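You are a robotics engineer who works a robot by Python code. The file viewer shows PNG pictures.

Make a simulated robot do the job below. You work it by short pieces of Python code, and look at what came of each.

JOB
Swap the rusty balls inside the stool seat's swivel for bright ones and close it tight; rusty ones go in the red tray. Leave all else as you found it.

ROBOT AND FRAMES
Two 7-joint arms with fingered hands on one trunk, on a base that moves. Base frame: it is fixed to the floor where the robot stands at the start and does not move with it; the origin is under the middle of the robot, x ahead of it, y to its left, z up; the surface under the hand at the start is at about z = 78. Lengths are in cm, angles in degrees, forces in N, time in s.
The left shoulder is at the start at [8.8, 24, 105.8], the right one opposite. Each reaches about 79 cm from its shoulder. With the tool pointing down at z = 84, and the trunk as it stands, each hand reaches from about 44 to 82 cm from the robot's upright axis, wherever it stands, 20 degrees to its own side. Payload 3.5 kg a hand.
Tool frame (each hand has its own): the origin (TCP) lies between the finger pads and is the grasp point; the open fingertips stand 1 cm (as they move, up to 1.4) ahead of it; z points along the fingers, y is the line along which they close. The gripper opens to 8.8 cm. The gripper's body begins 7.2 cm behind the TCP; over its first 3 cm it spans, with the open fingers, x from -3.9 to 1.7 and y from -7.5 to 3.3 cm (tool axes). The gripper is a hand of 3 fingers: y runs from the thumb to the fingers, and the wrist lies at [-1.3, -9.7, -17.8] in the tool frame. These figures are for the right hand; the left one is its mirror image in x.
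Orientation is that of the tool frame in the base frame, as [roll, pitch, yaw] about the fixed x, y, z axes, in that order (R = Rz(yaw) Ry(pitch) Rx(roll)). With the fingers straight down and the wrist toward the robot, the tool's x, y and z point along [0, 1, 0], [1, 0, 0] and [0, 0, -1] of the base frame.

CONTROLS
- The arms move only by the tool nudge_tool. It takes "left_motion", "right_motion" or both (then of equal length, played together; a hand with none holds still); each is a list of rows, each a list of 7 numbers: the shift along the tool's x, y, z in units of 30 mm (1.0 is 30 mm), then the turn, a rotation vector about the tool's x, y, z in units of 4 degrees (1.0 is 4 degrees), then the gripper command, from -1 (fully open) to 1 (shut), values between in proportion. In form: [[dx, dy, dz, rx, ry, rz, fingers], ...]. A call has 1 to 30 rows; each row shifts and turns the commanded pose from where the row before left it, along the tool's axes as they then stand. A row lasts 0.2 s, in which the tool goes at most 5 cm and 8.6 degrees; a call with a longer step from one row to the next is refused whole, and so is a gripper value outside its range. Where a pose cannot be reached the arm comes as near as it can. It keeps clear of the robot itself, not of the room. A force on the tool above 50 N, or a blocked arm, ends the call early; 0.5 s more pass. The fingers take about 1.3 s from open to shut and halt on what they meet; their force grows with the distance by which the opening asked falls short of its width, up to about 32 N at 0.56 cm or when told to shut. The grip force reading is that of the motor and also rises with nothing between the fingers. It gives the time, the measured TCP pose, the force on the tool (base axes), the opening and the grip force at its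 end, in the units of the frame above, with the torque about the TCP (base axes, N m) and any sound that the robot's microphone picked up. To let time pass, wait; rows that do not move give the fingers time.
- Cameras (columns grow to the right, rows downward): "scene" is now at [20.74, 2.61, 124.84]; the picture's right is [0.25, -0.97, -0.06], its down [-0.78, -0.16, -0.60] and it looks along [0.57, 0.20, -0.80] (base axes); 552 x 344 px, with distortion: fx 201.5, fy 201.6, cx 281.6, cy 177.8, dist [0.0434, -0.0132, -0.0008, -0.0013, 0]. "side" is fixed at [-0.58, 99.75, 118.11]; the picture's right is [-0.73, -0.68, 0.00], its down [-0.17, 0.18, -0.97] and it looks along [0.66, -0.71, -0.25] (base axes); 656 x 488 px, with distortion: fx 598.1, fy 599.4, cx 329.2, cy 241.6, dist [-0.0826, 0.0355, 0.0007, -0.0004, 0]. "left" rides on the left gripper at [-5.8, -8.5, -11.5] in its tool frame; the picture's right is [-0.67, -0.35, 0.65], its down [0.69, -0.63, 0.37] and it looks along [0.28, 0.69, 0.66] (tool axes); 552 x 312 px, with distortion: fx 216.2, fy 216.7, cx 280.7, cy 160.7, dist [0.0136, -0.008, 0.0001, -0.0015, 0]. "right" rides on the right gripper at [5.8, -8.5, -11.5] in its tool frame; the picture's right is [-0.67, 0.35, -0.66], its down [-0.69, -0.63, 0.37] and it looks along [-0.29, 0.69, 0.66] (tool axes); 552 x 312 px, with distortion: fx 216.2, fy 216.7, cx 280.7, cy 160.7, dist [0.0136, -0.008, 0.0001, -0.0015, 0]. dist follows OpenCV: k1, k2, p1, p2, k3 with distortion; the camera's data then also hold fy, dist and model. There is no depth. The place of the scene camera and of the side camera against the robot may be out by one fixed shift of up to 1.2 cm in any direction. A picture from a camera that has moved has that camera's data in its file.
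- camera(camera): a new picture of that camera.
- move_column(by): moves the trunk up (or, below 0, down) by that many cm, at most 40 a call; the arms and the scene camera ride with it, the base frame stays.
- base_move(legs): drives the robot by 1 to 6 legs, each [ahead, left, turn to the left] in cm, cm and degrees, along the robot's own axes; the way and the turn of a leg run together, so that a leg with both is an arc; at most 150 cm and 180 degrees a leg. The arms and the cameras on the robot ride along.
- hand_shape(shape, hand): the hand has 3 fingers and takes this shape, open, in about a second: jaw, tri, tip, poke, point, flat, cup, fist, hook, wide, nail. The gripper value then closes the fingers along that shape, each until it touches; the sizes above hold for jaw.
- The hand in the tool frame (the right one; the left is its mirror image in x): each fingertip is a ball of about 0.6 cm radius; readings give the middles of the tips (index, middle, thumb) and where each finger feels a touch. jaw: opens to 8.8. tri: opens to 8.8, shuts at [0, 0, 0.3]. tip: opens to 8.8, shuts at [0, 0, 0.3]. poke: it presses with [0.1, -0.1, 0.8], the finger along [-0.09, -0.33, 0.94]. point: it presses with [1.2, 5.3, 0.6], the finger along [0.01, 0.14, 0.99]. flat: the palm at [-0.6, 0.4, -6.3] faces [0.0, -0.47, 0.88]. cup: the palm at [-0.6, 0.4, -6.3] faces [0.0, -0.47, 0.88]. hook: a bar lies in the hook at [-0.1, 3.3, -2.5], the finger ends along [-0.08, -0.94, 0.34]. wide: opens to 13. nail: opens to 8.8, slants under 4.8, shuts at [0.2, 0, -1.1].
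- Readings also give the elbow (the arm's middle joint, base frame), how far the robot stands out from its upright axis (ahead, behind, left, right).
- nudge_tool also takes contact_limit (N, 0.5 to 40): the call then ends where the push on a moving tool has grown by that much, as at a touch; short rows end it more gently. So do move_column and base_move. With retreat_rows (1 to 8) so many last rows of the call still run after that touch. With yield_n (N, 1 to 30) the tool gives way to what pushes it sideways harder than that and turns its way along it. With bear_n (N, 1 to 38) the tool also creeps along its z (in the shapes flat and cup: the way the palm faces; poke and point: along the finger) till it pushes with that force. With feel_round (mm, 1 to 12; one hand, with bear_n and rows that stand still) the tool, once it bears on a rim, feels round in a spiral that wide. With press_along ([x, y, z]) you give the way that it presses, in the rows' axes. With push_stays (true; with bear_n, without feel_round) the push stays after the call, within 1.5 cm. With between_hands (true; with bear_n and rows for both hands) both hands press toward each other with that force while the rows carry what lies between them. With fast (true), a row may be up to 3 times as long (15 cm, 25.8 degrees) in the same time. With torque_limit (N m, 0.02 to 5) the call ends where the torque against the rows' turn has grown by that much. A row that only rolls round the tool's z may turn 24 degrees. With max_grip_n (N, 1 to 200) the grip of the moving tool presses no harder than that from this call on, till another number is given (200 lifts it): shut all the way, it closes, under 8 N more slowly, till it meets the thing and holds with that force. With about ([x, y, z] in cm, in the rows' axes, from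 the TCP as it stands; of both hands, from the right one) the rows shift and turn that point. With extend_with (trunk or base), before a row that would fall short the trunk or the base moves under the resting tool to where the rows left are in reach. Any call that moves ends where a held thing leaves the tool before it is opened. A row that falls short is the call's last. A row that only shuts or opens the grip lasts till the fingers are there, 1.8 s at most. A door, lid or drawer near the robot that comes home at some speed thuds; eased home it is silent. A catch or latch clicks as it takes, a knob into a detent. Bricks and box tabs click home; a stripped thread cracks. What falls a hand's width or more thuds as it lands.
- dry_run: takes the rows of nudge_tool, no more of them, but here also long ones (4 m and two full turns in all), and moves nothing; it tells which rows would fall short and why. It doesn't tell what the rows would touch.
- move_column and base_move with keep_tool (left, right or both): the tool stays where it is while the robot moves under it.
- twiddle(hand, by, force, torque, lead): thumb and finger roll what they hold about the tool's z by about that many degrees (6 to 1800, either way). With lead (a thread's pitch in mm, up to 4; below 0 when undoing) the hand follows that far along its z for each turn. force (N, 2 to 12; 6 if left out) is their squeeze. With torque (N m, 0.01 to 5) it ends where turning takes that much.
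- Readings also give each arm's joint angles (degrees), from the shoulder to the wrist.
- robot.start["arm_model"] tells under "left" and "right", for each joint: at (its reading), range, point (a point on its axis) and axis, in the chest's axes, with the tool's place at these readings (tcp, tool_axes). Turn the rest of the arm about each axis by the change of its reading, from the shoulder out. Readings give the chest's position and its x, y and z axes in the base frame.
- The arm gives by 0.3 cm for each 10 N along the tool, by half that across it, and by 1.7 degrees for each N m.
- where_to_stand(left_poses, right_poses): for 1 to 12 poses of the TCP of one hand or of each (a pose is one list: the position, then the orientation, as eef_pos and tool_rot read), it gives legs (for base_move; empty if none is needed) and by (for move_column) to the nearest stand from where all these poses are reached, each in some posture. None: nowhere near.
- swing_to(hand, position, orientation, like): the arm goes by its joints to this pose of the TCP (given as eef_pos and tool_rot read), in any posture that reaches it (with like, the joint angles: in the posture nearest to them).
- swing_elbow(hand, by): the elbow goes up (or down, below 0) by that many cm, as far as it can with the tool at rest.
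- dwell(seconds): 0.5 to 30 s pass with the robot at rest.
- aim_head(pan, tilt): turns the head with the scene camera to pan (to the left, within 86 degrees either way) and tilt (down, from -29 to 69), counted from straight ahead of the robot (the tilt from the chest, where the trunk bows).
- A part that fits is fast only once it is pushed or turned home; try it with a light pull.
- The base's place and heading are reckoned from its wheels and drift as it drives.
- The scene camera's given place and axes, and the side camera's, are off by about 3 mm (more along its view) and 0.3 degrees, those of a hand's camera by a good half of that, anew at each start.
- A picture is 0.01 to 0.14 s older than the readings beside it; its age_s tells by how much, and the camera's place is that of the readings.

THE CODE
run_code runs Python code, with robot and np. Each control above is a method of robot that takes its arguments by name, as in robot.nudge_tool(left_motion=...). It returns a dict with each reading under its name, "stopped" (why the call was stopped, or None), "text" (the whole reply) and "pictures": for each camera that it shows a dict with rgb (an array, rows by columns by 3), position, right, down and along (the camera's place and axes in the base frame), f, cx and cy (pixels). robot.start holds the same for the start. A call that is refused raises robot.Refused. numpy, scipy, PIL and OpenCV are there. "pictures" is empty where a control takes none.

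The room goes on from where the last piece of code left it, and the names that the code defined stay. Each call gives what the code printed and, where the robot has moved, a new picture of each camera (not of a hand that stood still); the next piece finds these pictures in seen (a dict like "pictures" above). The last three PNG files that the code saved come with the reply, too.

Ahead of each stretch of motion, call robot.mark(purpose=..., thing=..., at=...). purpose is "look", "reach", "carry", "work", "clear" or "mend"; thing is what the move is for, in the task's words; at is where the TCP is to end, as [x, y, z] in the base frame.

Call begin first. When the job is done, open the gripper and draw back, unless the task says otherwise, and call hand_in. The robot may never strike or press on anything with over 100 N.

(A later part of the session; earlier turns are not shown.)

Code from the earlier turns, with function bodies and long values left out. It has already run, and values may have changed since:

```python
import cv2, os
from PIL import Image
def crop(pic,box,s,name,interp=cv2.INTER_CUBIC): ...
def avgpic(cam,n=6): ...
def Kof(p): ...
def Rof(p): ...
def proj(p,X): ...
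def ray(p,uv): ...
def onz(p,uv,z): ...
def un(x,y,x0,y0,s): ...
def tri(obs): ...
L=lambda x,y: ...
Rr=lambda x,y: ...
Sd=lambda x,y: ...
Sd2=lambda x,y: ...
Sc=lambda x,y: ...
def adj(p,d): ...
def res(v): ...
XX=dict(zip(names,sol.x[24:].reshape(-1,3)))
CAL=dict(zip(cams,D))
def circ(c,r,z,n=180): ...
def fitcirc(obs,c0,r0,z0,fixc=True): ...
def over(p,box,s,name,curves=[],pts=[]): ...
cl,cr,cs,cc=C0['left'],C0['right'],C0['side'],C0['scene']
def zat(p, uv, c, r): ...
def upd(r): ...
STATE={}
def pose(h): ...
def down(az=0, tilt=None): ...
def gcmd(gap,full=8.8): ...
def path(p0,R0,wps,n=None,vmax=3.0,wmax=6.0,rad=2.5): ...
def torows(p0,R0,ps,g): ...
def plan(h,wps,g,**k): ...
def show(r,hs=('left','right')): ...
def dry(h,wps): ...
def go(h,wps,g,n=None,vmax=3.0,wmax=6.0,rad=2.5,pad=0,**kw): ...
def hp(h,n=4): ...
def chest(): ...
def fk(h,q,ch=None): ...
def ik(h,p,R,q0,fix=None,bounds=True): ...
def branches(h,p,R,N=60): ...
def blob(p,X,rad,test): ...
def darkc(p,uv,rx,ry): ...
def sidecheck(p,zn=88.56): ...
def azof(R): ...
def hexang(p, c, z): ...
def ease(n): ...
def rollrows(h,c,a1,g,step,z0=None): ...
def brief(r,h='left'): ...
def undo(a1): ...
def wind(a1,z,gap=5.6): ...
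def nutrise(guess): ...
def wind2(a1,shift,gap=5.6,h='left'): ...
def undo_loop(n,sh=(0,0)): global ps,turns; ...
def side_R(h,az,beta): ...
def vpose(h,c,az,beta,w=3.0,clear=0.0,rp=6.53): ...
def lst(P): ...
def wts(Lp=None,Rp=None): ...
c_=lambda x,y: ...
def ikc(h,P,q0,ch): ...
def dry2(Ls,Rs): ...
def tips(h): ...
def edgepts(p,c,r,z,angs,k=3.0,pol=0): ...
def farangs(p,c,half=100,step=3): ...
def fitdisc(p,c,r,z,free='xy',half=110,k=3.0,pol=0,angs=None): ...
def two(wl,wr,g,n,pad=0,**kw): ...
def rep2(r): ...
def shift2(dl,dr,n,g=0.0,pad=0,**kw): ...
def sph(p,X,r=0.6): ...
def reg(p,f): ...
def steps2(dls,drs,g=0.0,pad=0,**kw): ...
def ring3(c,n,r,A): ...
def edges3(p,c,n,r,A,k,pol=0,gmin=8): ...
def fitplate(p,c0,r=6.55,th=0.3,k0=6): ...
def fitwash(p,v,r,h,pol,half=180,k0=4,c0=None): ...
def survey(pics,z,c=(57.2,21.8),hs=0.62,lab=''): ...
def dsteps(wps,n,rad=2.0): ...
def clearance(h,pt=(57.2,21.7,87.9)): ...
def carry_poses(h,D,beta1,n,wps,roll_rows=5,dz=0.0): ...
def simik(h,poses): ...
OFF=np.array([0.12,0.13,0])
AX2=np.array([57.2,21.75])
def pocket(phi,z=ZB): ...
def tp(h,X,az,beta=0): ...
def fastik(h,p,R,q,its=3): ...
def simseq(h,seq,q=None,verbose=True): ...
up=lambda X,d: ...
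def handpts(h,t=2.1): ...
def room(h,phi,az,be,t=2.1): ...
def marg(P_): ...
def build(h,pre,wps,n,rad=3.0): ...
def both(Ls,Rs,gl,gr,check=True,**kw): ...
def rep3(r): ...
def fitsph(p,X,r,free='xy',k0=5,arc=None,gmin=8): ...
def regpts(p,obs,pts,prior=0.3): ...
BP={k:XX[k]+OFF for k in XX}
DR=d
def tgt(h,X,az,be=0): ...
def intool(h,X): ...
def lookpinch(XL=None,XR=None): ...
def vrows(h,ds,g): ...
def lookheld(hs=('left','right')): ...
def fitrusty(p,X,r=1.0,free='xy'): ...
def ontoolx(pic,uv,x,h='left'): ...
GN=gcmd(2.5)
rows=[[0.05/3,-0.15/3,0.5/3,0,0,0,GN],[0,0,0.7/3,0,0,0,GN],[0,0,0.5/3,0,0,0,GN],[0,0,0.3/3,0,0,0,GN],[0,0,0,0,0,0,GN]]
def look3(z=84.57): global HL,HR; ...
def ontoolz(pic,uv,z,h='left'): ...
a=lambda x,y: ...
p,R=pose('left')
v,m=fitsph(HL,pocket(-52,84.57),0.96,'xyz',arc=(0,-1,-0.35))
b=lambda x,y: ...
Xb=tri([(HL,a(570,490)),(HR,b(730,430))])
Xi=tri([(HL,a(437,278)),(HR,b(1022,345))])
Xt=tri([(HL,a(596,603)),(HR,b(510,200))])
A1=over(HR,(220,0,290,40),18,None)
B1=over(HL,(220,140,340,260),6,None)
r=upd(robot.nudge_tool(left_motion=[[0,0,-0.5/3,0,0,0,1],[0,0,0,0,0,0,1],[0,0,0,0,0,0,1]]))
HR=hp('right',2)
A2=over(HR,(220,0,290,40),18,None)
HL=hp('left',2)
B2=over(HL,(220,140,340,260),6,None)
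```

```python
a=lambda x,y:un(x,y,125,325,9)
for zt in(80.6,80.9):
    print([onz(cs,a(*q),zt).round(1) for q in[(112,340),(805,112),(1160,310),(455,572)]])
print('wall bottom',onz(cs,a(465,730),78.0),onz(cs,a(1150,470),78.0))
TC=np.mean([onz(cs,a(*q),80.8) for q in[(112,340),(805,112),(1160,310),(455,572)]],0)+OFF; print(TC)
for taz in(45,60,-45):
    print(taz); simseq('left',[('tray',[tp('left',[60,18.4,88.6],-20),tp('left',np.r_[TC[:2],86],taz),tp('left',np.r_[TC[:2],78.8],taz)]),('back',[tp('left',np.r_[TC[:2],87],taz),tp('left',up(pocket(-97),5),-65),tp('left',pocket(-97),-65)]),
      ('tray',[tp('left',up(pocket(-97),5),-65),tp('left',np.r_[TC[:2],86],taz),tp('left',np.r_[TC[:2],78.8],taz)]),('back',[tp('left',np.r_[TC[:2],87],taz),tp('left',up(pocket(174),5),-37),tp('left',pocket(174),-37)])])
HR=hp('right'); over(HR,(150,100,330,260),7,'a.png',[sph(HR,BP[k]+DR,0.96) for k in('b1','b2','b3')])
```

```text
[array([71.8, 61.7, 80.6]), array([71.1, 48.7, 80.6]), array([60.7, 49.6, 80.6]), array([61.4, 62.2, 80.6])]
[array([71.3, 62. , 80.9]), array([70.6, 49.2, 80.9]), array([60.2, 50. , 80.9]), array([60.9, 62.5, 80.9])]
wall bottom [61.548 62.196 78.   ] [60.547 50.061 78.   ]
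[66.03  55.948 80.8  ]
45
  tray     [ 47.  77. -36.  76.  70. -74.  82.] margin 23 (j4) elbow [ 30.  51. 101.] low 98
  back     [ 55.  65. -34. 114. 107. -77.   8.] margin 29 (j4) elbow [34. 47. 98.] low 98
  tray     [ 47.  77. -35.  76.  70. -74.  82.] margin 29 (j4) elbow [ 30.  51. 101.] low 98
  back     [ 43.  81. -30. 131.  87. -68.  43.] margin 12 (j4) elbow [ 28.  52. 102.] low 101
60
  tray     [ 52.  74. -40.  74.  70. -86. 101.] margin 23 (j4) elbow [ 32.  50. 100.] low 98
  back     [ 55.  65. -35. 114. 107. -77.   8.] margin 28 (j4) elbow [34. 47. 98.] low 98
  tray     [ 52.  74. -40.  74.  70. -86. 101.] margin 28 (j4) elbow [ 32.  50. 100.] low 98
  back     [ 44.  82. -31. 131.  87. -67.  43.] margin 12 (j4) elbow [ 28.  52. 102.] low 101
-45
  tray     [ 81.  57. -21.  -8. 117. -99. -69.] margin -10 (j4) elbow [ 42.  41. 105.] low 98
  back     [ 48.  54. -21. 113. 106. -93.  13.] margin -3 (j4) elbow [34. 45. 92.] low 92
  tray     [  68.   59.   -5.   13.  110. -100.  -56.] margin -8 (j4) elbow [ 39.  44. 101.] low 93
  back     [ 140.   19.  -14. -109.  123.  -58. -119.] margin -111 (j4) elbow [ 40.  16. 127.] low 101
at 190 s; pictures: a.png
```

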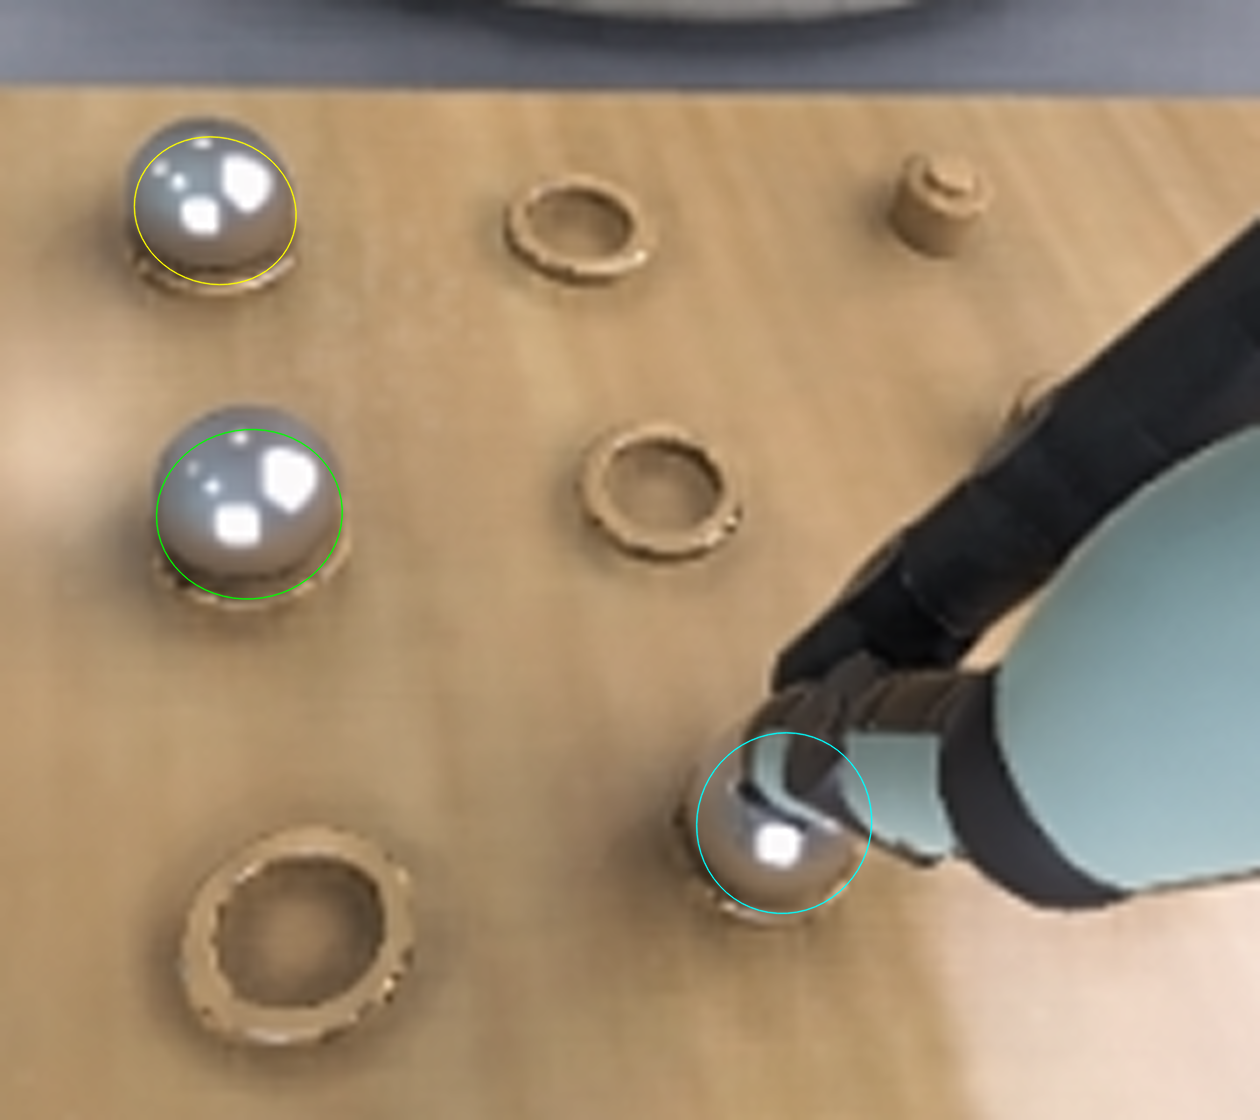

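```python
import inspect
S=avgpic('scene',3); Sd=avgpic('side',3); HL=hp('left',3)
Image.fromarray(cv2.resize(S['rgb'],None,fx=2,fy=2,interpolation=cv2.INTER_CUBIC)).save('a.png')
Image.fromarray(cv2.resize(Sd['rgb'],None,fx=1.6,fy=1.6,interpolation=cv2.INTER_CUBIC)).save('b.png')
Image.fromarray(cv2.resize(HL['rgb'],None,fx=2,fy=2,interpolation=cv2.INTER_CUBIC)).save('c.png')
```

```text
at 190 s; pictures: a.png, b.png, c.png
```

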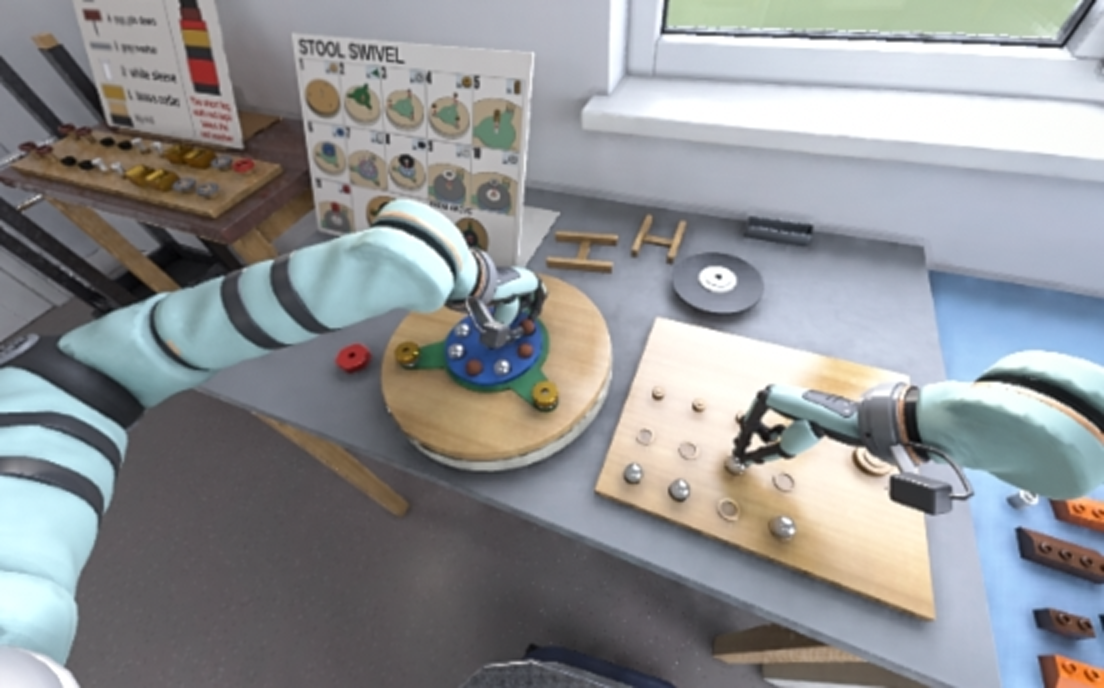

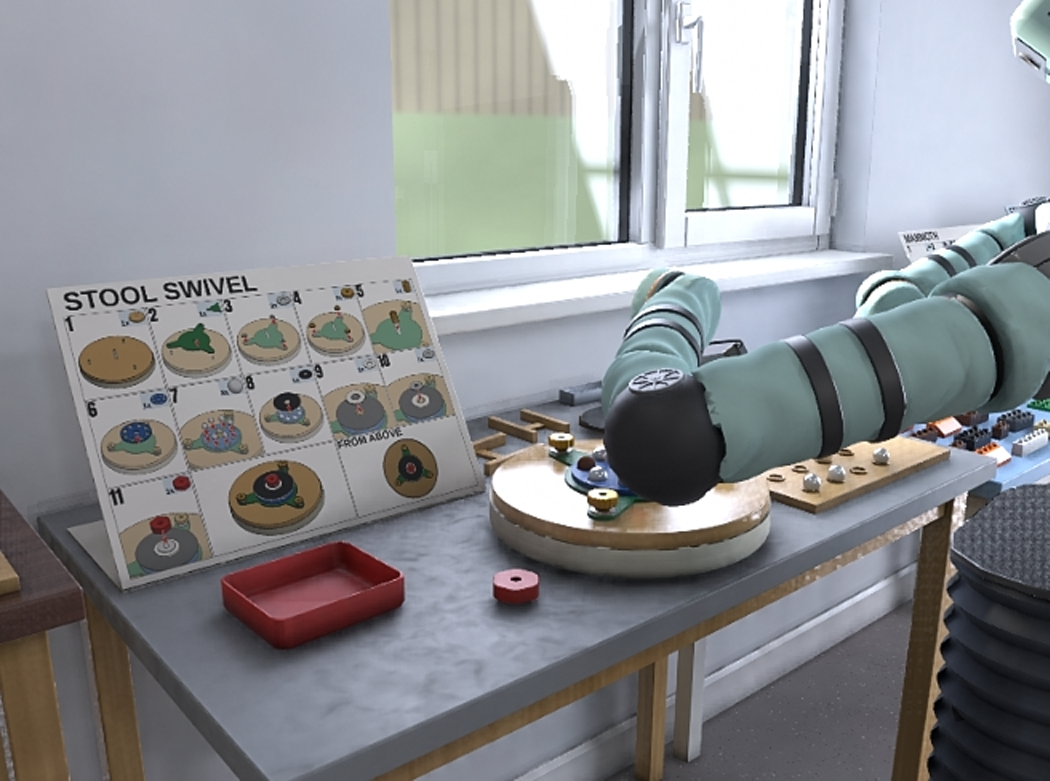

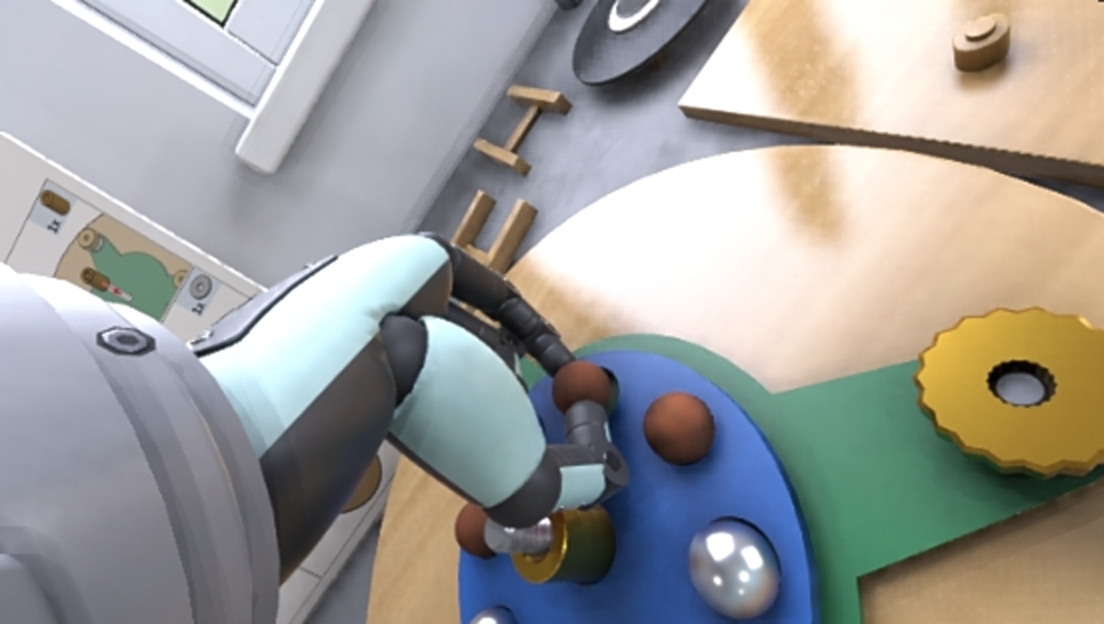

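```python
p0,R0=pose('left')
DROP=[np.array([66.6,57.0,79.2]),np.array([65.2,55.0,79.2])]
wps=[(up(p0,4.9),R0),(np.array([65.5,50,88.0]),down(45)),(up(DROP[0],4.0),down(55)),(DROP[0],down(55))]
simseq('left',[('carry',wps)])
P_=path(p0,R0,wps,n=22,rad=2.5)
for p,R in P_: print(p.round(1),round(azof(R)))
print(dry('left',wps)[:200])
# tray corners from the side picture
for uv in [(222,578),(338,543),(403,572),(280,620)]:
    print(onz(Sd,np.array(uv)/1.6-0.2,80.8)+OFF)
over(Sd,(120,320,280,420),6,'a.png',[],[DROP[0]-[0,0,0.9],TC])
```

```text
carry    [ 52.  74. -39.  71.  70. -80.  92.] margin 23 (j4) elbow [ 31.  50. 100.] low 98
[60.  18.4 85.1] -20
[60.1 18.4 87. ] -20
[60.2 19.2 88.7] -20
[60.5 21.1 89.1] -15
[60.9 23.5 89. ] -10
[61.3 25.9 88.9] -5
[61.8 28.3 88.8] 0
[62.2 30.7 88.7] 5
[62.6 33.1 88.6] 10
[63.  35.5 88.5] 15
[63.4 37.9 88.4] 20
[63.8 40.3 88.4] 25
[64.2 42.7 88.3] 30
[64.7 45.1 88.2] 35
[65.1 47.5 88.1] 40
[65.5 49.8 87.7] 45
[65.8 52.  86.7] 48
[66.1 54.  85.3] 51
[66.4 56.  83.8] 54
[66.6 56.9 81.9] 55
[66.6 57.  80.1] 55
[66.6 57.  79.2] 55
every row is in reach
left fingertips at the last pose, as now bent (base frame): [[67.3, 58.0, 80.1], [65.7, 57.4, 84.0], [65.8, 55.8, 80.2]]
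[72.15  61.363 80.8  ]
[70.933 49.536 80.8  ]
[61.382 49.415 80.8  ]
[61.719 62.147 80.8  ]
at 190 s; pictures: scene, side, a.png
```

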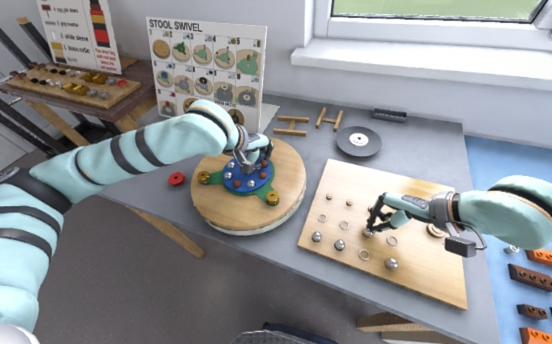

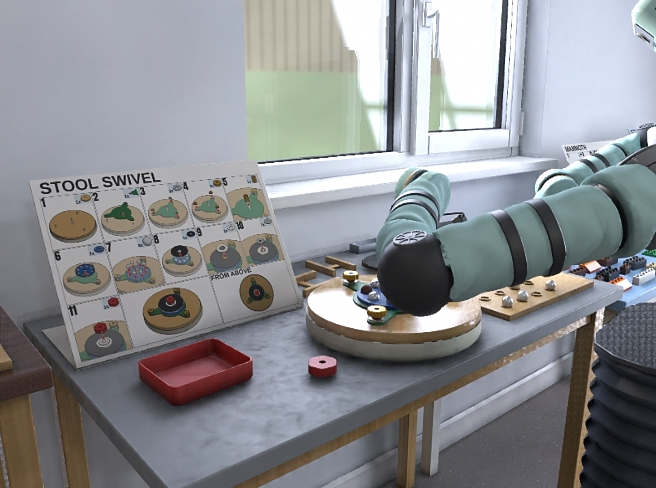

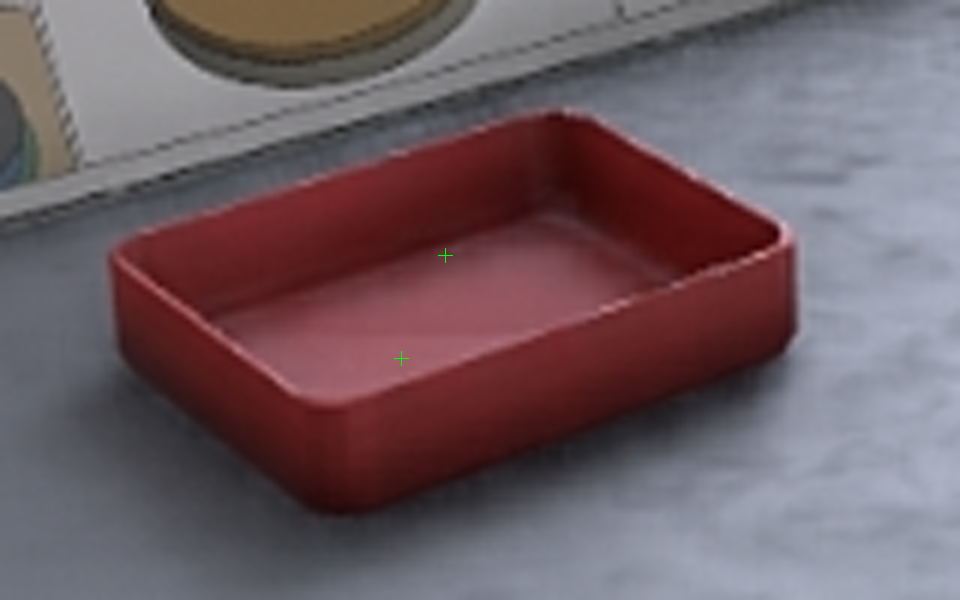

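```python
p0,R0=pose('left')
D1=np.array([66.8,57.3,79.05])
wps=[(up(p0,4.9),R0),(np.array([65.5,49,88.0]),down(45)),(up(D1,4.5),down(55)),(D1,down(55))]
Ls=path(p0,R0,wps,n=21,rad=2.5)
robot.mark(purpose='carry',thing='rusty ball',at=[float(x) for x in D1])
r=both(Ls+[Ls[-1]],[],[1]*len(Ls)+[gcmd(3.0)],None)
Sd=avgpic('side',3); over(Sd,(120,300,300,420),5,'a.png')
```

```text
t 195.1 None
  left [66.64, 57.38, 78.83] az 55 F [0.7, -0.1, -0.8] gap 3.03 grip 0.0 tips [[-0.17, 2.1, -1.06], [-0.15, -2.19, -1.18]] touch None
  right [49.38, -8.56, 82.44] az 40 F [-0.1, -0.5, 0.0] gap 0.01 grip 4.0 tips [[0.08, 0.43, 0.34], [0.03, -0.35, 0.29]] touch None
at 195 s; pictures: scene, left, side, a.png
```

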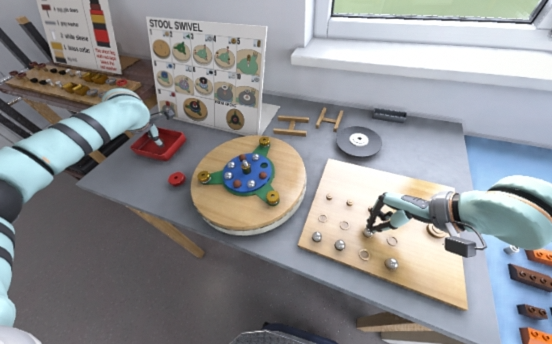

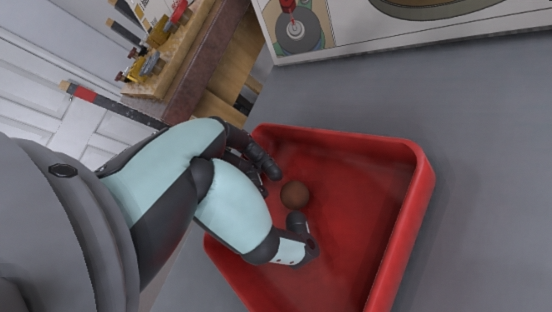

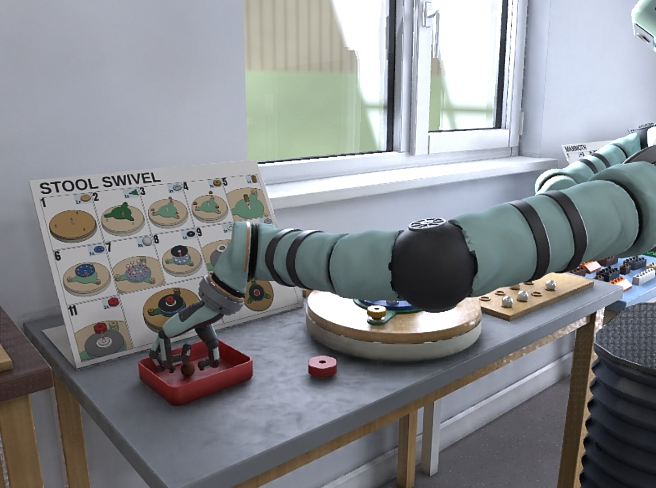

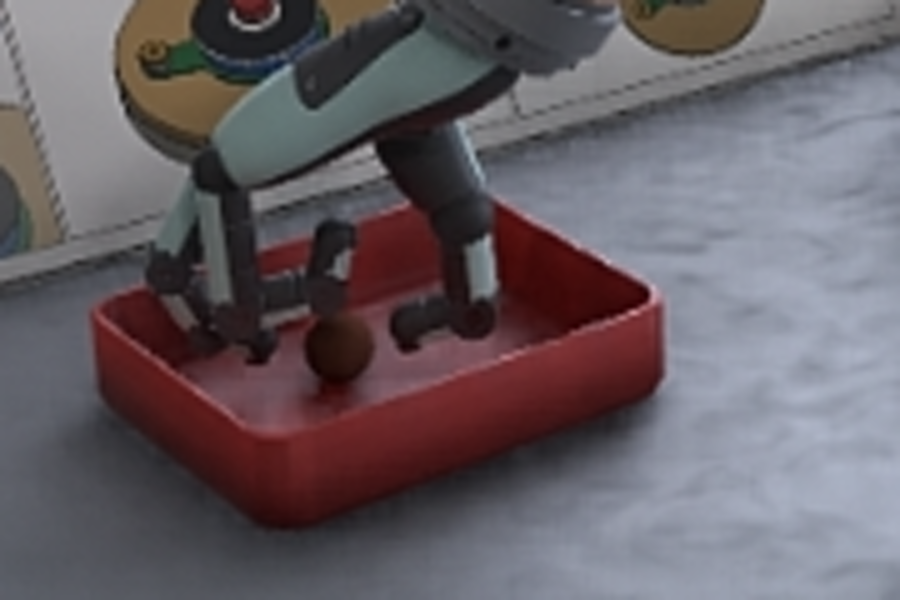

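```python
S=avgpic('scene',6)
print(list(CAL.keys()))
Sa=adj(S,CAL['scene']) if 'scene' in CAL else S
over(Sa,(210,140,290,205),12,'a.png',[sph(Sa,pocket(a,84.57),0.95) for a in (-97,174,39,-52)],[up(np.r_[AX2,0],87.9)])
over(Sa,(210,140,290,205),12,'b.png')
```

```text
['scene', 'side', 'left', 'right']
at 195 s; pictures: a.png, b.png
```

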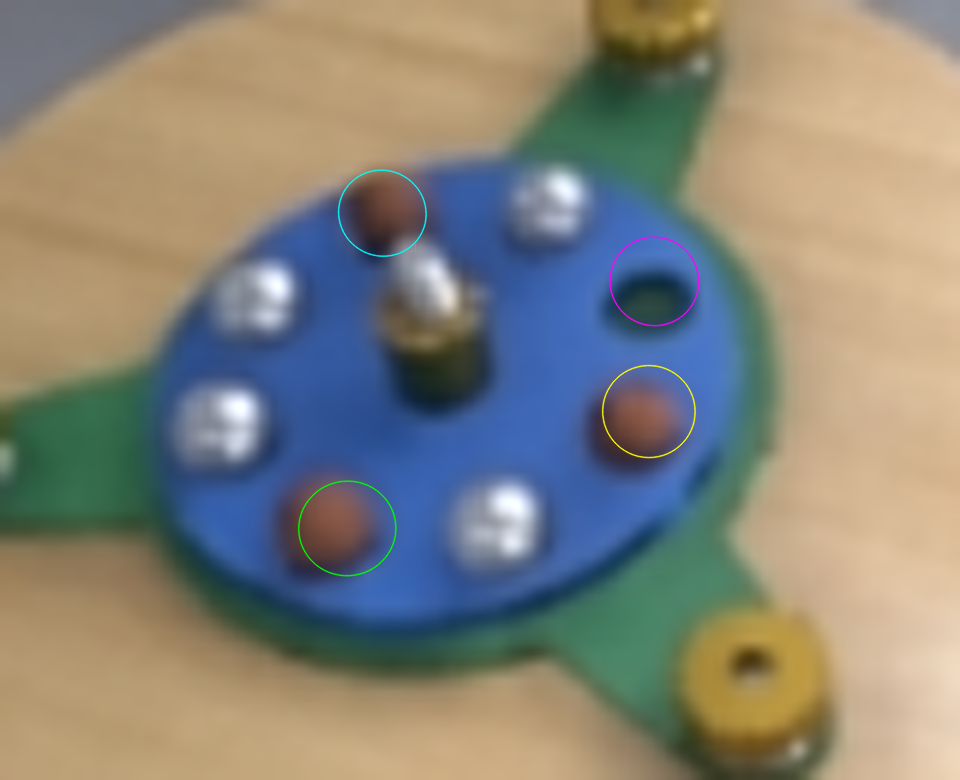

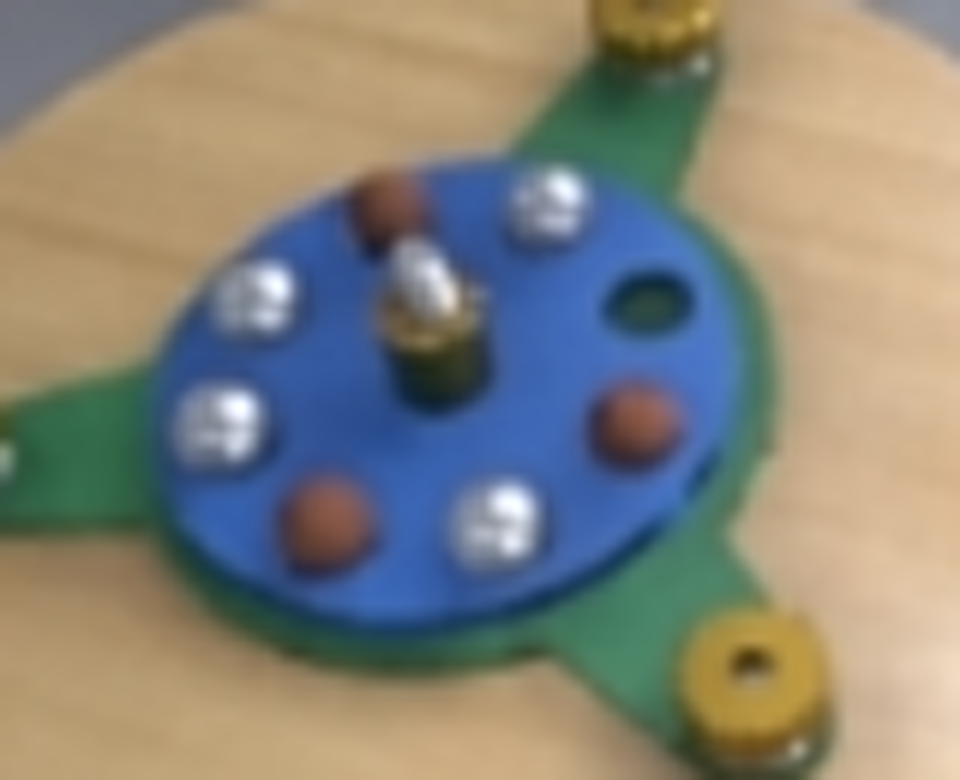

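```python
def px(u,v,box=(210,140),s=12): return np.array([box[0]+(u+.5)/s-.5,box[1]+(v+.5)/s-.5])
obs={'r39':(388,208),'b-6':(551,206),'r-97':(636,424),'b-141':(496,526),'r174':(327,524),'b129':(220,427),'b84':(255,298)}
PP={k:onz(Sa,px(*v),84.57) for k,v in obs.items()}
PP['e']=onz(Sa,px(650,303),84.3)
A=np.array([v[:2] for v in PP.values()]); c=A.mean(0); print('centre',c)
for k,v in PP.items():
    d=v[:2]-c; print(k,v.round(2),'r %.2f phi %.1f'%(np.linalg.norm(d),np.degrees(np.arctan2(d[1],d[0]))))
for k,a in (('r39',37),('r-97',-100),('r174',170)):
    v,m=fitrusty(Sa,PP[k],0.97); d=v[:2]-c; print(k,v,m,'r %.2f phi %.1f'%(np.linalg.norm(d),np.degrees(np.arctan2(d[1],d[0]))))
print('nut yright',onz(Sa,px(755,672),85.26),XX['yright']+OFF)
```

```text
centre [57.102 21.91 ]
r39 [60.98 24.6  84.57] r 4.71 phi 34.7
b-6 [61.73 21.01 84.57] r 4.71 phi -11.1
r-97 [56.26 17.29 84.57] r 4.70 phi -100.3
b-141 [53.23 19.28 84.57] r 4.68 phi -145.8
r174 [52.58 22.67 84.57] r 4.58 phi 170.4
b129 [54.46 25.83 84.57] r 4.73 phi 124.0
b84 [57.92 26.51 84.57] r 4.67 phi 79.9
e [59.66 18.09 84.3 ] r 4.60 phi -56.2
r39 [61.288 24.876 84.57   0.97 ] 0.31 r 5.13 phi 35.3
r-97 [56.103 16.998 84.57   0.97 ] 0.23 r 5.01 phi -101.5
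r174 [52.524 22.455 84.57   0.97 ] 0.18 r 4.61 phi 173.2
nut yright [50.605 13.043 85.26 ] [50.717 13.158 85.26 ]
at 195 s; pictures: none, as the robot has not moved
```

```python
Sd=adj(avgpic('side',8),CAL['side']); T=tips('left')
q=dict(Sd); q['rgb']=np.clip((Sd['rgb']/255.)**0.6*255,0,255).astype(np.uint8)
over(q,(135,305,245,395),10,'a.png',[sph(Sd,t,0.55) for t in T])
HL=hp('left',4); q2=dict(HL); q2['rgb']=np.clip((HL['rgb']/255.)**0.6*255,0,255).astype(np.uint8)
over(q2,(170,100,340,280),6,'b.png',[sph(HL,t,0.55) for t in T])
```

```text
at 195 s; pictures: a.png, b.png
```

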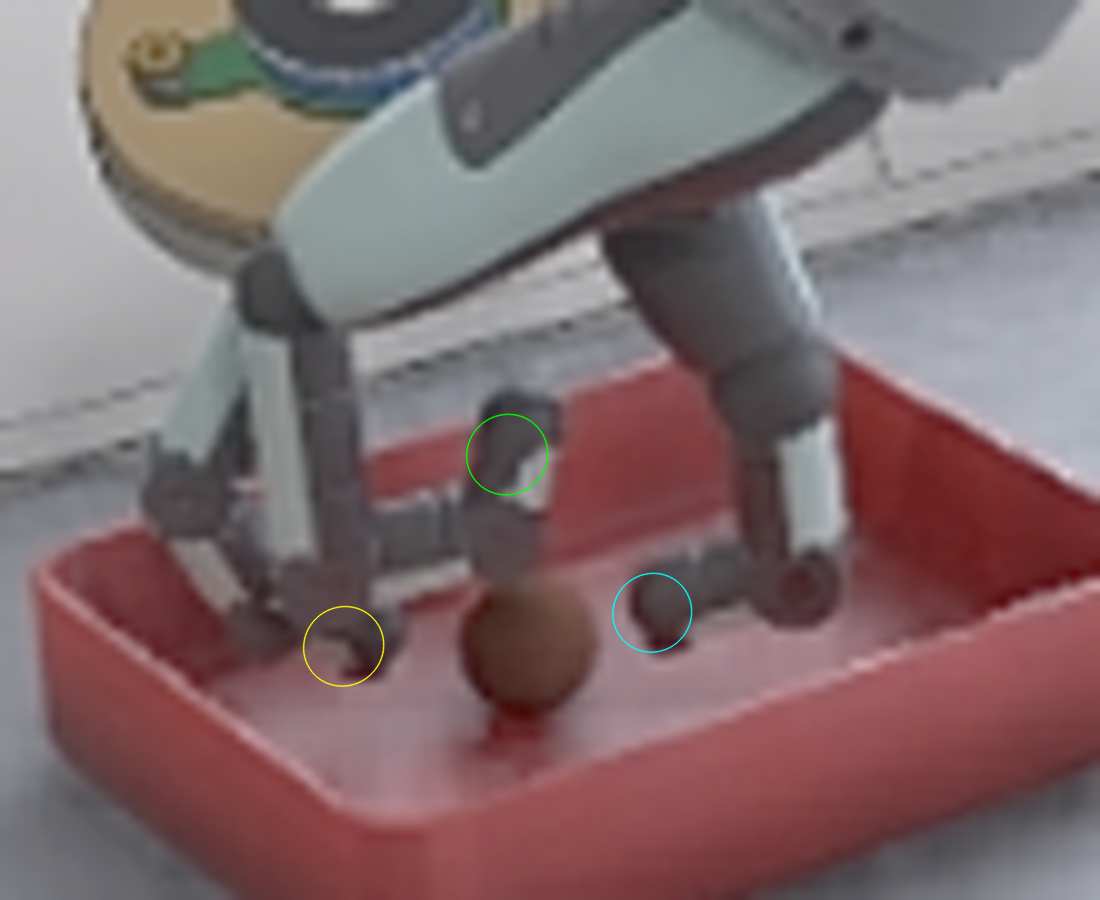

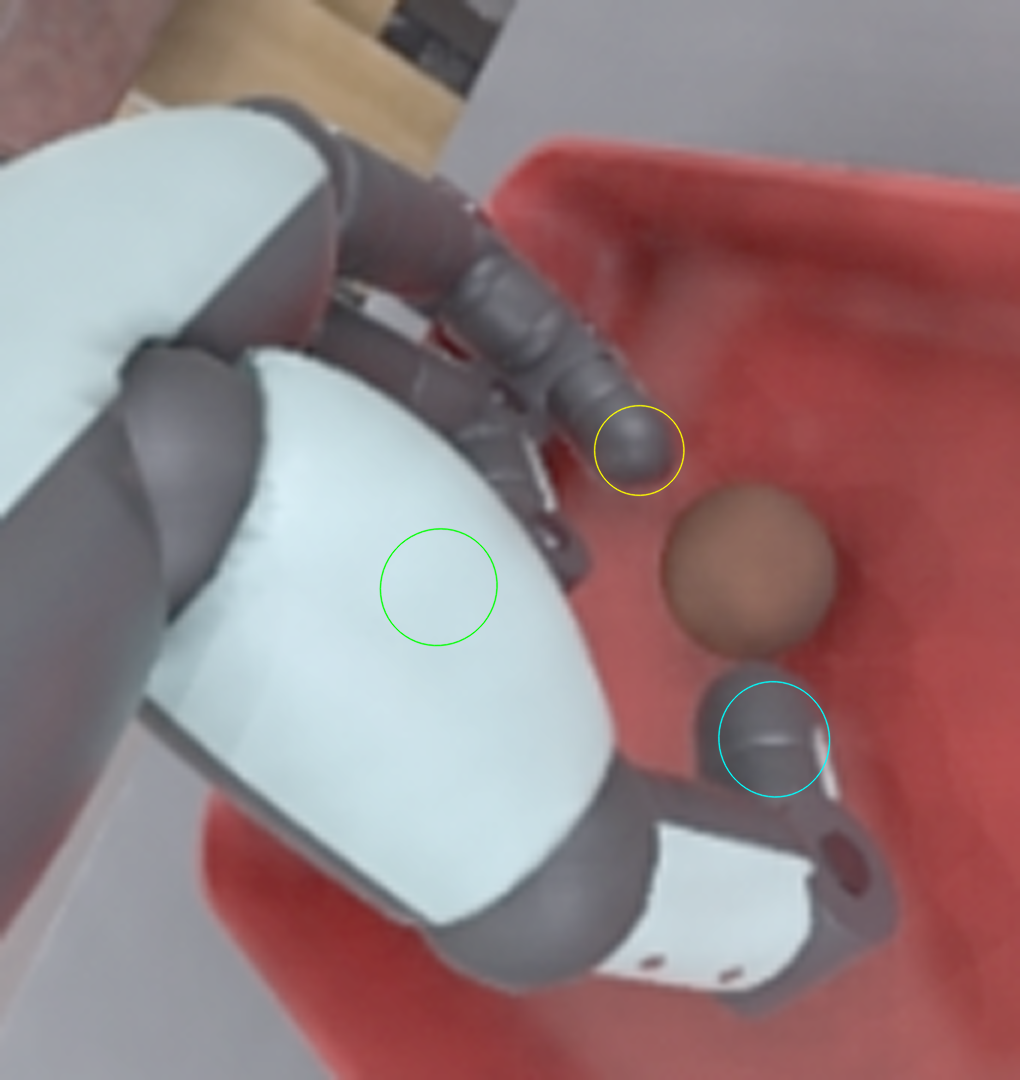

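```python
def pxs(u,v): return np.array([135+(u+.5)/10-.5,305+(v+.5)/10-.5])
for k,uv,x in [('i_tip',(360,630),-0.2),('i_nail',(365,675),-0.2),('i_dip',(265,622),-0.2),('i_pip',(185,495),-0.3),('m_pip',(320,595),0.9),('m_dip',(500,538),0.85),('m_tip',(518,428),0.8),('m_mcp',(280,290),0.9),('t_tip',(668,600),-0.2),('t_nail',(672,648),-0.2),('t_ip',(795,588),-0.2),('t_mcp',(775,390),-0.2),('ball',(527,645),-0.3)]:
    print(k,ontoolx(Sd,pxs(*uv),x).round(2))
print(STATE['left_fingertips'])
```

```text
i_tip [-0.2   1.86 -1.27]
i_nail [-0.2   1.84 -0.57]
i_dip [-0.2   3.14 -1.51]
i_pip [-0.3   4.09 -3.49]
m_pip [ 0.9   2.28 -2.37]
m_dip [ 0.85 -0.21 -2.98]
m_tip [ 0.8  -0.56 -4.59]
m_mcp [ 0.9   2.48 -6.94]
t_tip [-0.2  -2.43 -1.32]
t_nail [-0.2  -2.44 -0.57]
t_ip [-0.2  -4.21 -1.34]
t_mcp [-0.2  -4.09 -4.4 ]
ball [-0.3  -0.42 -0.77]
[[-0.17, 2.1, -1.06], [0.8, -0.38, -4.21], [-0.15, -2.19, -1.18]]
at 195 s; pictures: none, as the robot has not moved
```

```python
def nailpts(h,t=1.9):
    s=1 if h=='left' else -1
    ch=[[((-.3,t,-1.07),.52),((-.3,t+1.3,-1.3),.52),((-.4,t+2.25,-3.3),.65),((-.5,2.8,-6.8),.7)],
        [((.8,2.7,-6.8),.7),((.8,2.55,-2.2),.62),((.75,.05,-2.8),.55),((.7,-.3,-4.4),.55)],
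        [((-.3,-t,-1.1),.55),((-.3,-t-1.8,-1.15),.65),((-.3,-3.9,-4.2),.95),((0,-2.5,-7),1.4)]]
    o=[]
    for c in ch:
        for (a_,ra),(b_,rb) in zip(c[:-1],c[1:]):
            for u in np.linspace(0,1,8): o.append(np.r_[(np.array(a_)*(1-u)+np.array(b_)*u)*[s,1,1],ra*(1-u)+rb*u])
    return np.array(o)
BT={'left':np.array([-0.33,-0.1,-0.87]),'right':np.array([0.31,-0.1,-0.87])}   # ball centre in the tool frame
def npose(h,X,az,be=0):
    R=side_R(h,az,be); return np.array(X,float)-R.apply(BT[h]),R
PH0=-55.5; RB=4.63
def nroom(h,phi,az,be=0,t=1.9,empty=()):
    p,R=npose(h,pocket(phi,84.57),az,be); H=nailpts(h,t); X=p+R.apply(H[:,:3])
    cyl=lambda c,r,z:np.min(np.hypot(np.clip(np.linalg.norm(X[:,:2]-c[:2],axis=1)-r,0,None),np.clip(X[:,2]-z,0,None))-H[:,3])
    nb=min([np.min(np.linalg.norm(X-pocket(phi+d,84.57),axis=1)-.97-H[:,3]) for d in(45,-45) if d not in empty]+[9])
    bn=min(cyl(XX[k]+OFF,1.65,85.25) for k in('yfar','yleft','yright'))
    return np.round([min(cyl(AX2,1.05,86.4),cyl(AX2,.4,87.9)),nb,bn],2)
for phi,em in((-100.5,(45,)),(169.5,()),(34.5,())):
    print(phi,[(az,tuple(nroom('left',phi,az,empty=em))) for az in range(-75,80,3) if nroom('left',phi,az,empty=em).min()>0.3])
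print(nroom('left',-55,-20))
```

```text
-100.5 [(-72, (np.float64(0.35), np.float64(0.7), np.float64(4.47))), (-69, (np.float64(0.54), np.float64(0.55), np.float64(4.58))), (-66, (np.float64(0.74), np.float64(0.39), np.float64(4.68))), (0, (np.float64(1.84), np.float64(0.33), np.float64(2.18))), (3, (np.float64(1.77), np.float64(0.49), np.float64(2.01))), (6, (np.float64(1.7), np.float64(0.64), np.float64(1.85))), (9, (np.float64(1.62), np.float64(0.79), np.float64(1.7))), (12, (np.float64(1.52), np.float64(0.93), np.float64(1.56))), (15, (np.float64(1.41), np.float64(1.06), np.float64(1.43))), (18, (np.float64(1.29), np.float64(1.19), np.float64(1.31))), (21, (np.float64(1.15), np.float64(1.31), np.float64(1.21))), (24, (np.float64(1.01), np.float64(1.42), np.float64(1.12))), (27, (np.float64(0.87), np.float64(1.53), np.float64(1.05))), (30, (np.float64(0.74), np.float64(1.62), np.float64(1.0))), (33, (np.float64(0.62), np.float64(1.72), np.float64(0.97))), (36, (np.float64(0.5), np.float64(1.75), np.float64(0.96))), (39, (np.float64(0.39), np.float64(1.72), np.float64(0.97)))]
169.5 []
34.5 [(0, (np.float64(0.79), np.float64(0.33), np.float64(2.73))), (3, (np.float64(0.6), np.float64(0.49), np.float64(2.89))), (6, (np.float64(0.41), np.float64(0.64), np.float64(3.06))), (63, (np.float64(0.35), np.float64(0.7), np.float64(5.79))), (66, (np.float64(0.54), np.float64(0.55), np.float64(5.69))), (69, (np.float64(0.74), np.float64(0.39), np.float64(5.6)))]
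[0.77 0.36 3.39]
at 195 s; pictures: none, as the robot has not moved
```

```python
for h in('left','right'):
    for be in(-8,0,8,15):
        res=[(nroom(h,169.5,az,be).min(),az,nroom(h,169.5,az,be)) for az in range(-60,40,1)]
        neg=max([r for r in res if r[1]<-10],key=lambda r:r[0]); pos=max([r for r in res if r[1]>=-10],key=lambda r:r[0])
        print(h,be,neg[1:],pos[1:])
for phi,em in((-55.5,(-45,)),(-55.5,()),(-100.5,(45,)),(-100.5,()),(34.5,())):
    res=[(nroom('right',phi,az,0,empty=em).min(),az) for az in range(-80,80,2)]
    print(phi,em,[(az,float(m)) for i,(m,az) in enumerate(res) if m>0.2 and m>=res[max(i-1,0)][0] and m>=res[min(i+1,len(res)-1)][0]])
```

```text
left -8 (-46, array([0.41, 0.4 , 4.74])) (20, array([0.36, 0.32, 5.27]))
left 0 (-49, array([0.33, 0.3 , 4.44])) (14, array([0.23, 0.26, 5.33]))
left 8 (-52, array([0.17, 0.2 , 4.07])) (10, array([0.21, 0.16, 5.31]))
left 15 (-55, array([0.05, 0.08, 3.71])) (6, array([0.15, 0.11, 5.24]))
right -8 (-41, array([0.34, 0.33, 4.72])) (24, array([0.4 , 0.43, 5.64]))
right 0 (-36, array([0.28, 0.24, 5.26])) (27, array([0.31, 0.33, 5.51]))
right 8 (-31, array([0.19, 0.17, 5.55])) (31, array([0.19, 0.18, 5.04]))
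right 15 (-27, array([0.13, 0.13, 5.45])) (34, array([0.07, 0.06, 4.61]))
-55.5 (-45,) [(-6, 1.71)]
-55.5 () [(-24, 0.51)]
-100.5 (45,) [(-70, 0.52), (18, 1.23), (42, 1.01)]
-100.5 () [(-70, 0.52), (54, 0.24)]
34.5 () [(4, 0.5), (66, 0.51)]
at 195 s; pictures: none, as the robot has not moved
```

```python
p0,R0=pose('left')
X2=pocket(-100.3,84.57)
pg,Rg=npose('left',X2,18)
wps=[(up(p0,7),R0),(np.array([61,36,90.0]),down(35)),(up(pg,6.2)+[0.3,1.5,0],Rg),(up(pg,3.6),Rg),(up(pg,1.3),Rg)]
simseq('left',[('reach',wps)])
Ls=path(p0,R0,wps,n=21,rad=2.5)
def sweep(h,Ls,t=1.9):
    H=nailpts(h,t); out=[]
    for (p,R),(p2,R2) in zip(Ls[:-1],Ls[1:]):
        m=9
        for u in np.linspace(0,1,6):
            X=p*(1-u)+p2*u+R2.apply(H[:,:3])
            cyl=lambda c,r,z:np.min(np.hypot(np.clip(np.linalg.norm(X[:,:2]-c[:2],axis=1)-r,0,None),np.clip(X[:,2]-z,0,None))-H[:,3])
            m=min([m,cyl(AX2,1.05,86.4),cyl(AX2,.4,87.9),cyl(AX2,14.6,83.1)]+[cyl(XX[k]+OFF,1.65,85.25) for k in('yfar','yleft','yright')])
        out.append(round(float(m),1))
    return out
print(sweep('left',Ls))
if min(sweep('left',Ls))>0.8:
    robot.mark(purpose='reach',thing='rusty ball',at=[float(x) for x in pg])
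    r=both(Ls,[],[gcmd(3.0)]*4+[GN]*(len(Ls)-4),None)
    HL=hp('left',4); T=tips('left')
    v,m=fitrusty(HL,X2,0.97); print(v,m)
    p,R=pose('left'); print('ball in tool',R.inv().apply(v[:3]-p))
    over(HL,(200,120,380,290),6,'a.png',[sph(HL,v[:3],.97),sph(HL,T[0],.5),sph(HL,T[2],.5)])
```

```text
reach    [  70.   60.  -55.  129.   87. -126.  138.] margin 14 (j4) elbow [ 40.  43. 100.] low 100
[9.0, 9.0, 9.0, 9.0, 9.0, 9.0, 8.6, 7.3, 6.7, 6.7, 6.1, 5.8, 5.8, 4.2, 3.0, 2.7, 2.8, 2.6, 2.0, 1.5]
t 199.7 None
  left [56.47, 17.55, 85.24] az 18 F [0.3, 0.1, -0.2] gap 2.49 grip 0.0 tips [[-0.2, 1.88, -1.07], [-0.2, -2.04, -1.08]] touch None
  right [49.4, -8.7, 82.34] az 40 F [0.6, -0.1, -0.4] gap 0.01 grip 4.1 tips [[0.08, 0.43, 0.34], [0.03, -0.35, 0.29]] touch None
[56.347 17.258 84.57   0.97 ] 0.17
ball in tool [-0.239 -0.209  0.67 ]
at 200 s; pictures: scene, left, side, a.png
```

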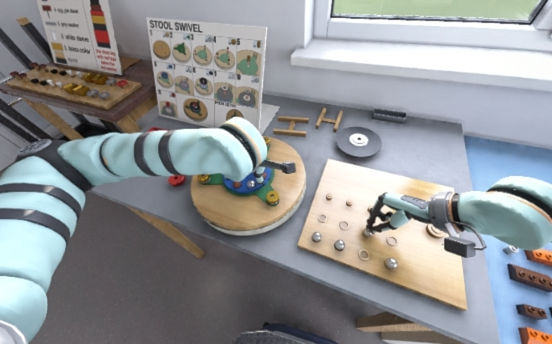

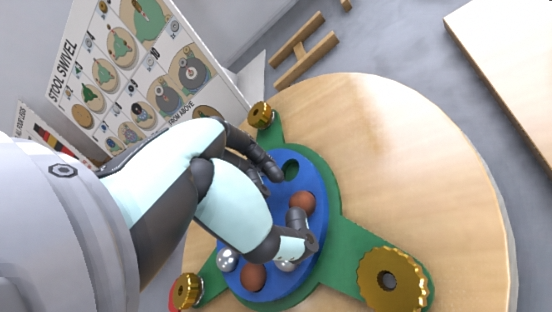

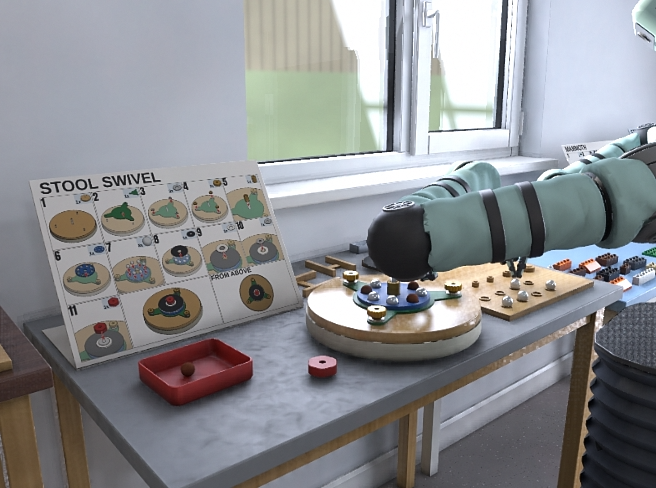

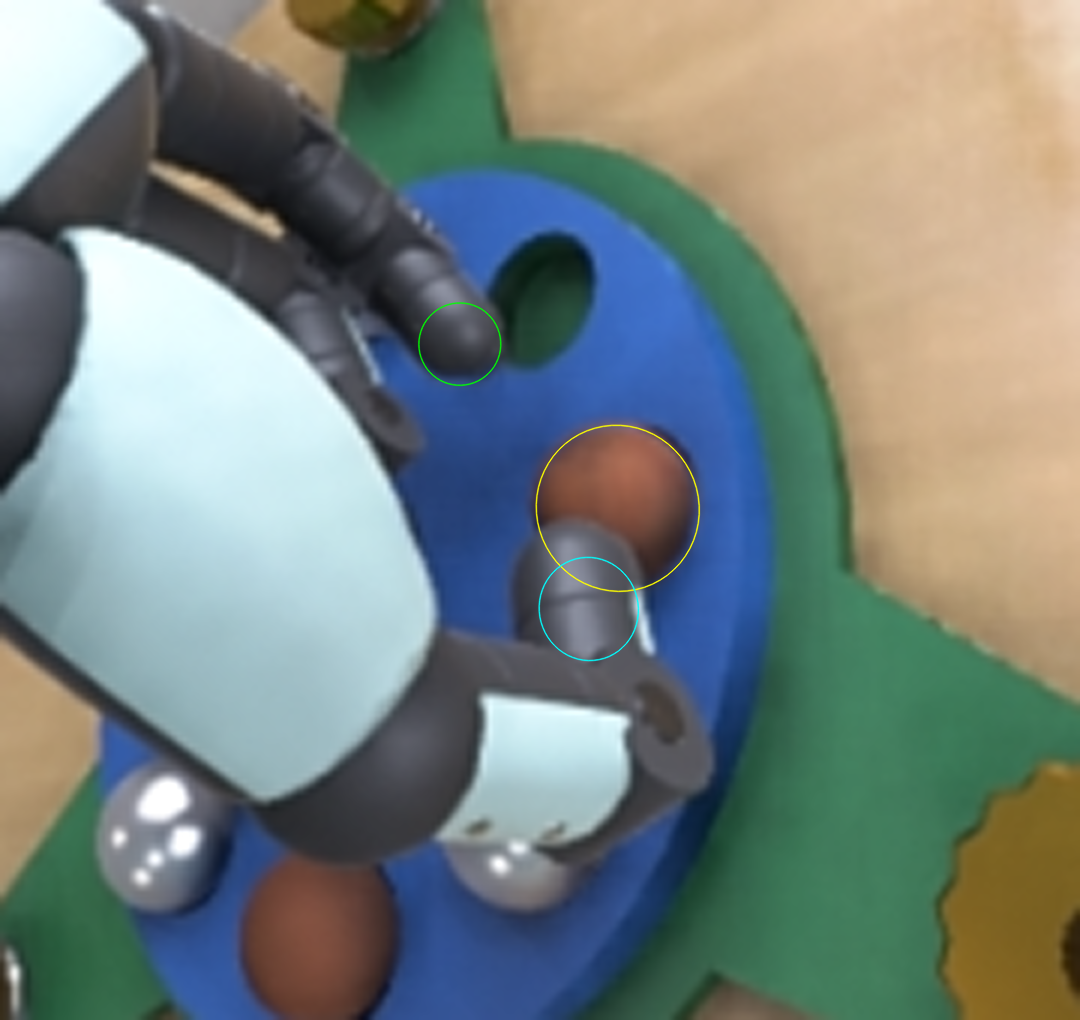

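```python
def nailpick(h,dx,dy,dz,still=4,grip=6,bear=3):
    rows=[[dx/3*.6,dy/3*.6,dz/3*.55,0,0,0,GN],[dx/3*.4,dy/3*.4,dz/3*.45,0,0,0,GN]]+[[0,0,0,0,0,0,GN]]*still+[[0,0,0,0,0,0,1]]*2
    r=upd(robot.nudge_tool(**{h+'_motion':[[float(x) for x in w] for w in rows]},bear_n=bear,max_grip_n=grip)); rep3(r); return r
robot.mark(purpose='reach',thing='rusty ball',at=[56.4,17.5,83.7])
r=nailpick('left',0.05,-0.12,0.8)
HL=hp('left',3); T=tips('left'); over(HL,(200,120,380,290),6,'a.png',[sph(HL,T[0],.5),sph(HL,T[2],.5)])
```

```text
t 203.6 None
  left [56.44, 17.56, 83.53] az 18 F [0.12, -0.11, 1.17] gap 1.38 grip 6.2 tips [[-0.15, 1.09, -1.04], [-0.13, -1.52, -1.2]] touch [[-0.17, 0.86, -0.73], None, [-0.2, -1.18, -1.02]]
  right [49.38, -8.71, 82.36] az 40 F [-0.05, 0.0, 0.08] gap 0.01 grip 4.1 tips [[0.17, 0.25, 0.32], [-0.04, -0.28, 0.18]] touch None
at 204 s; pictures: scene, left, side, a.png
```

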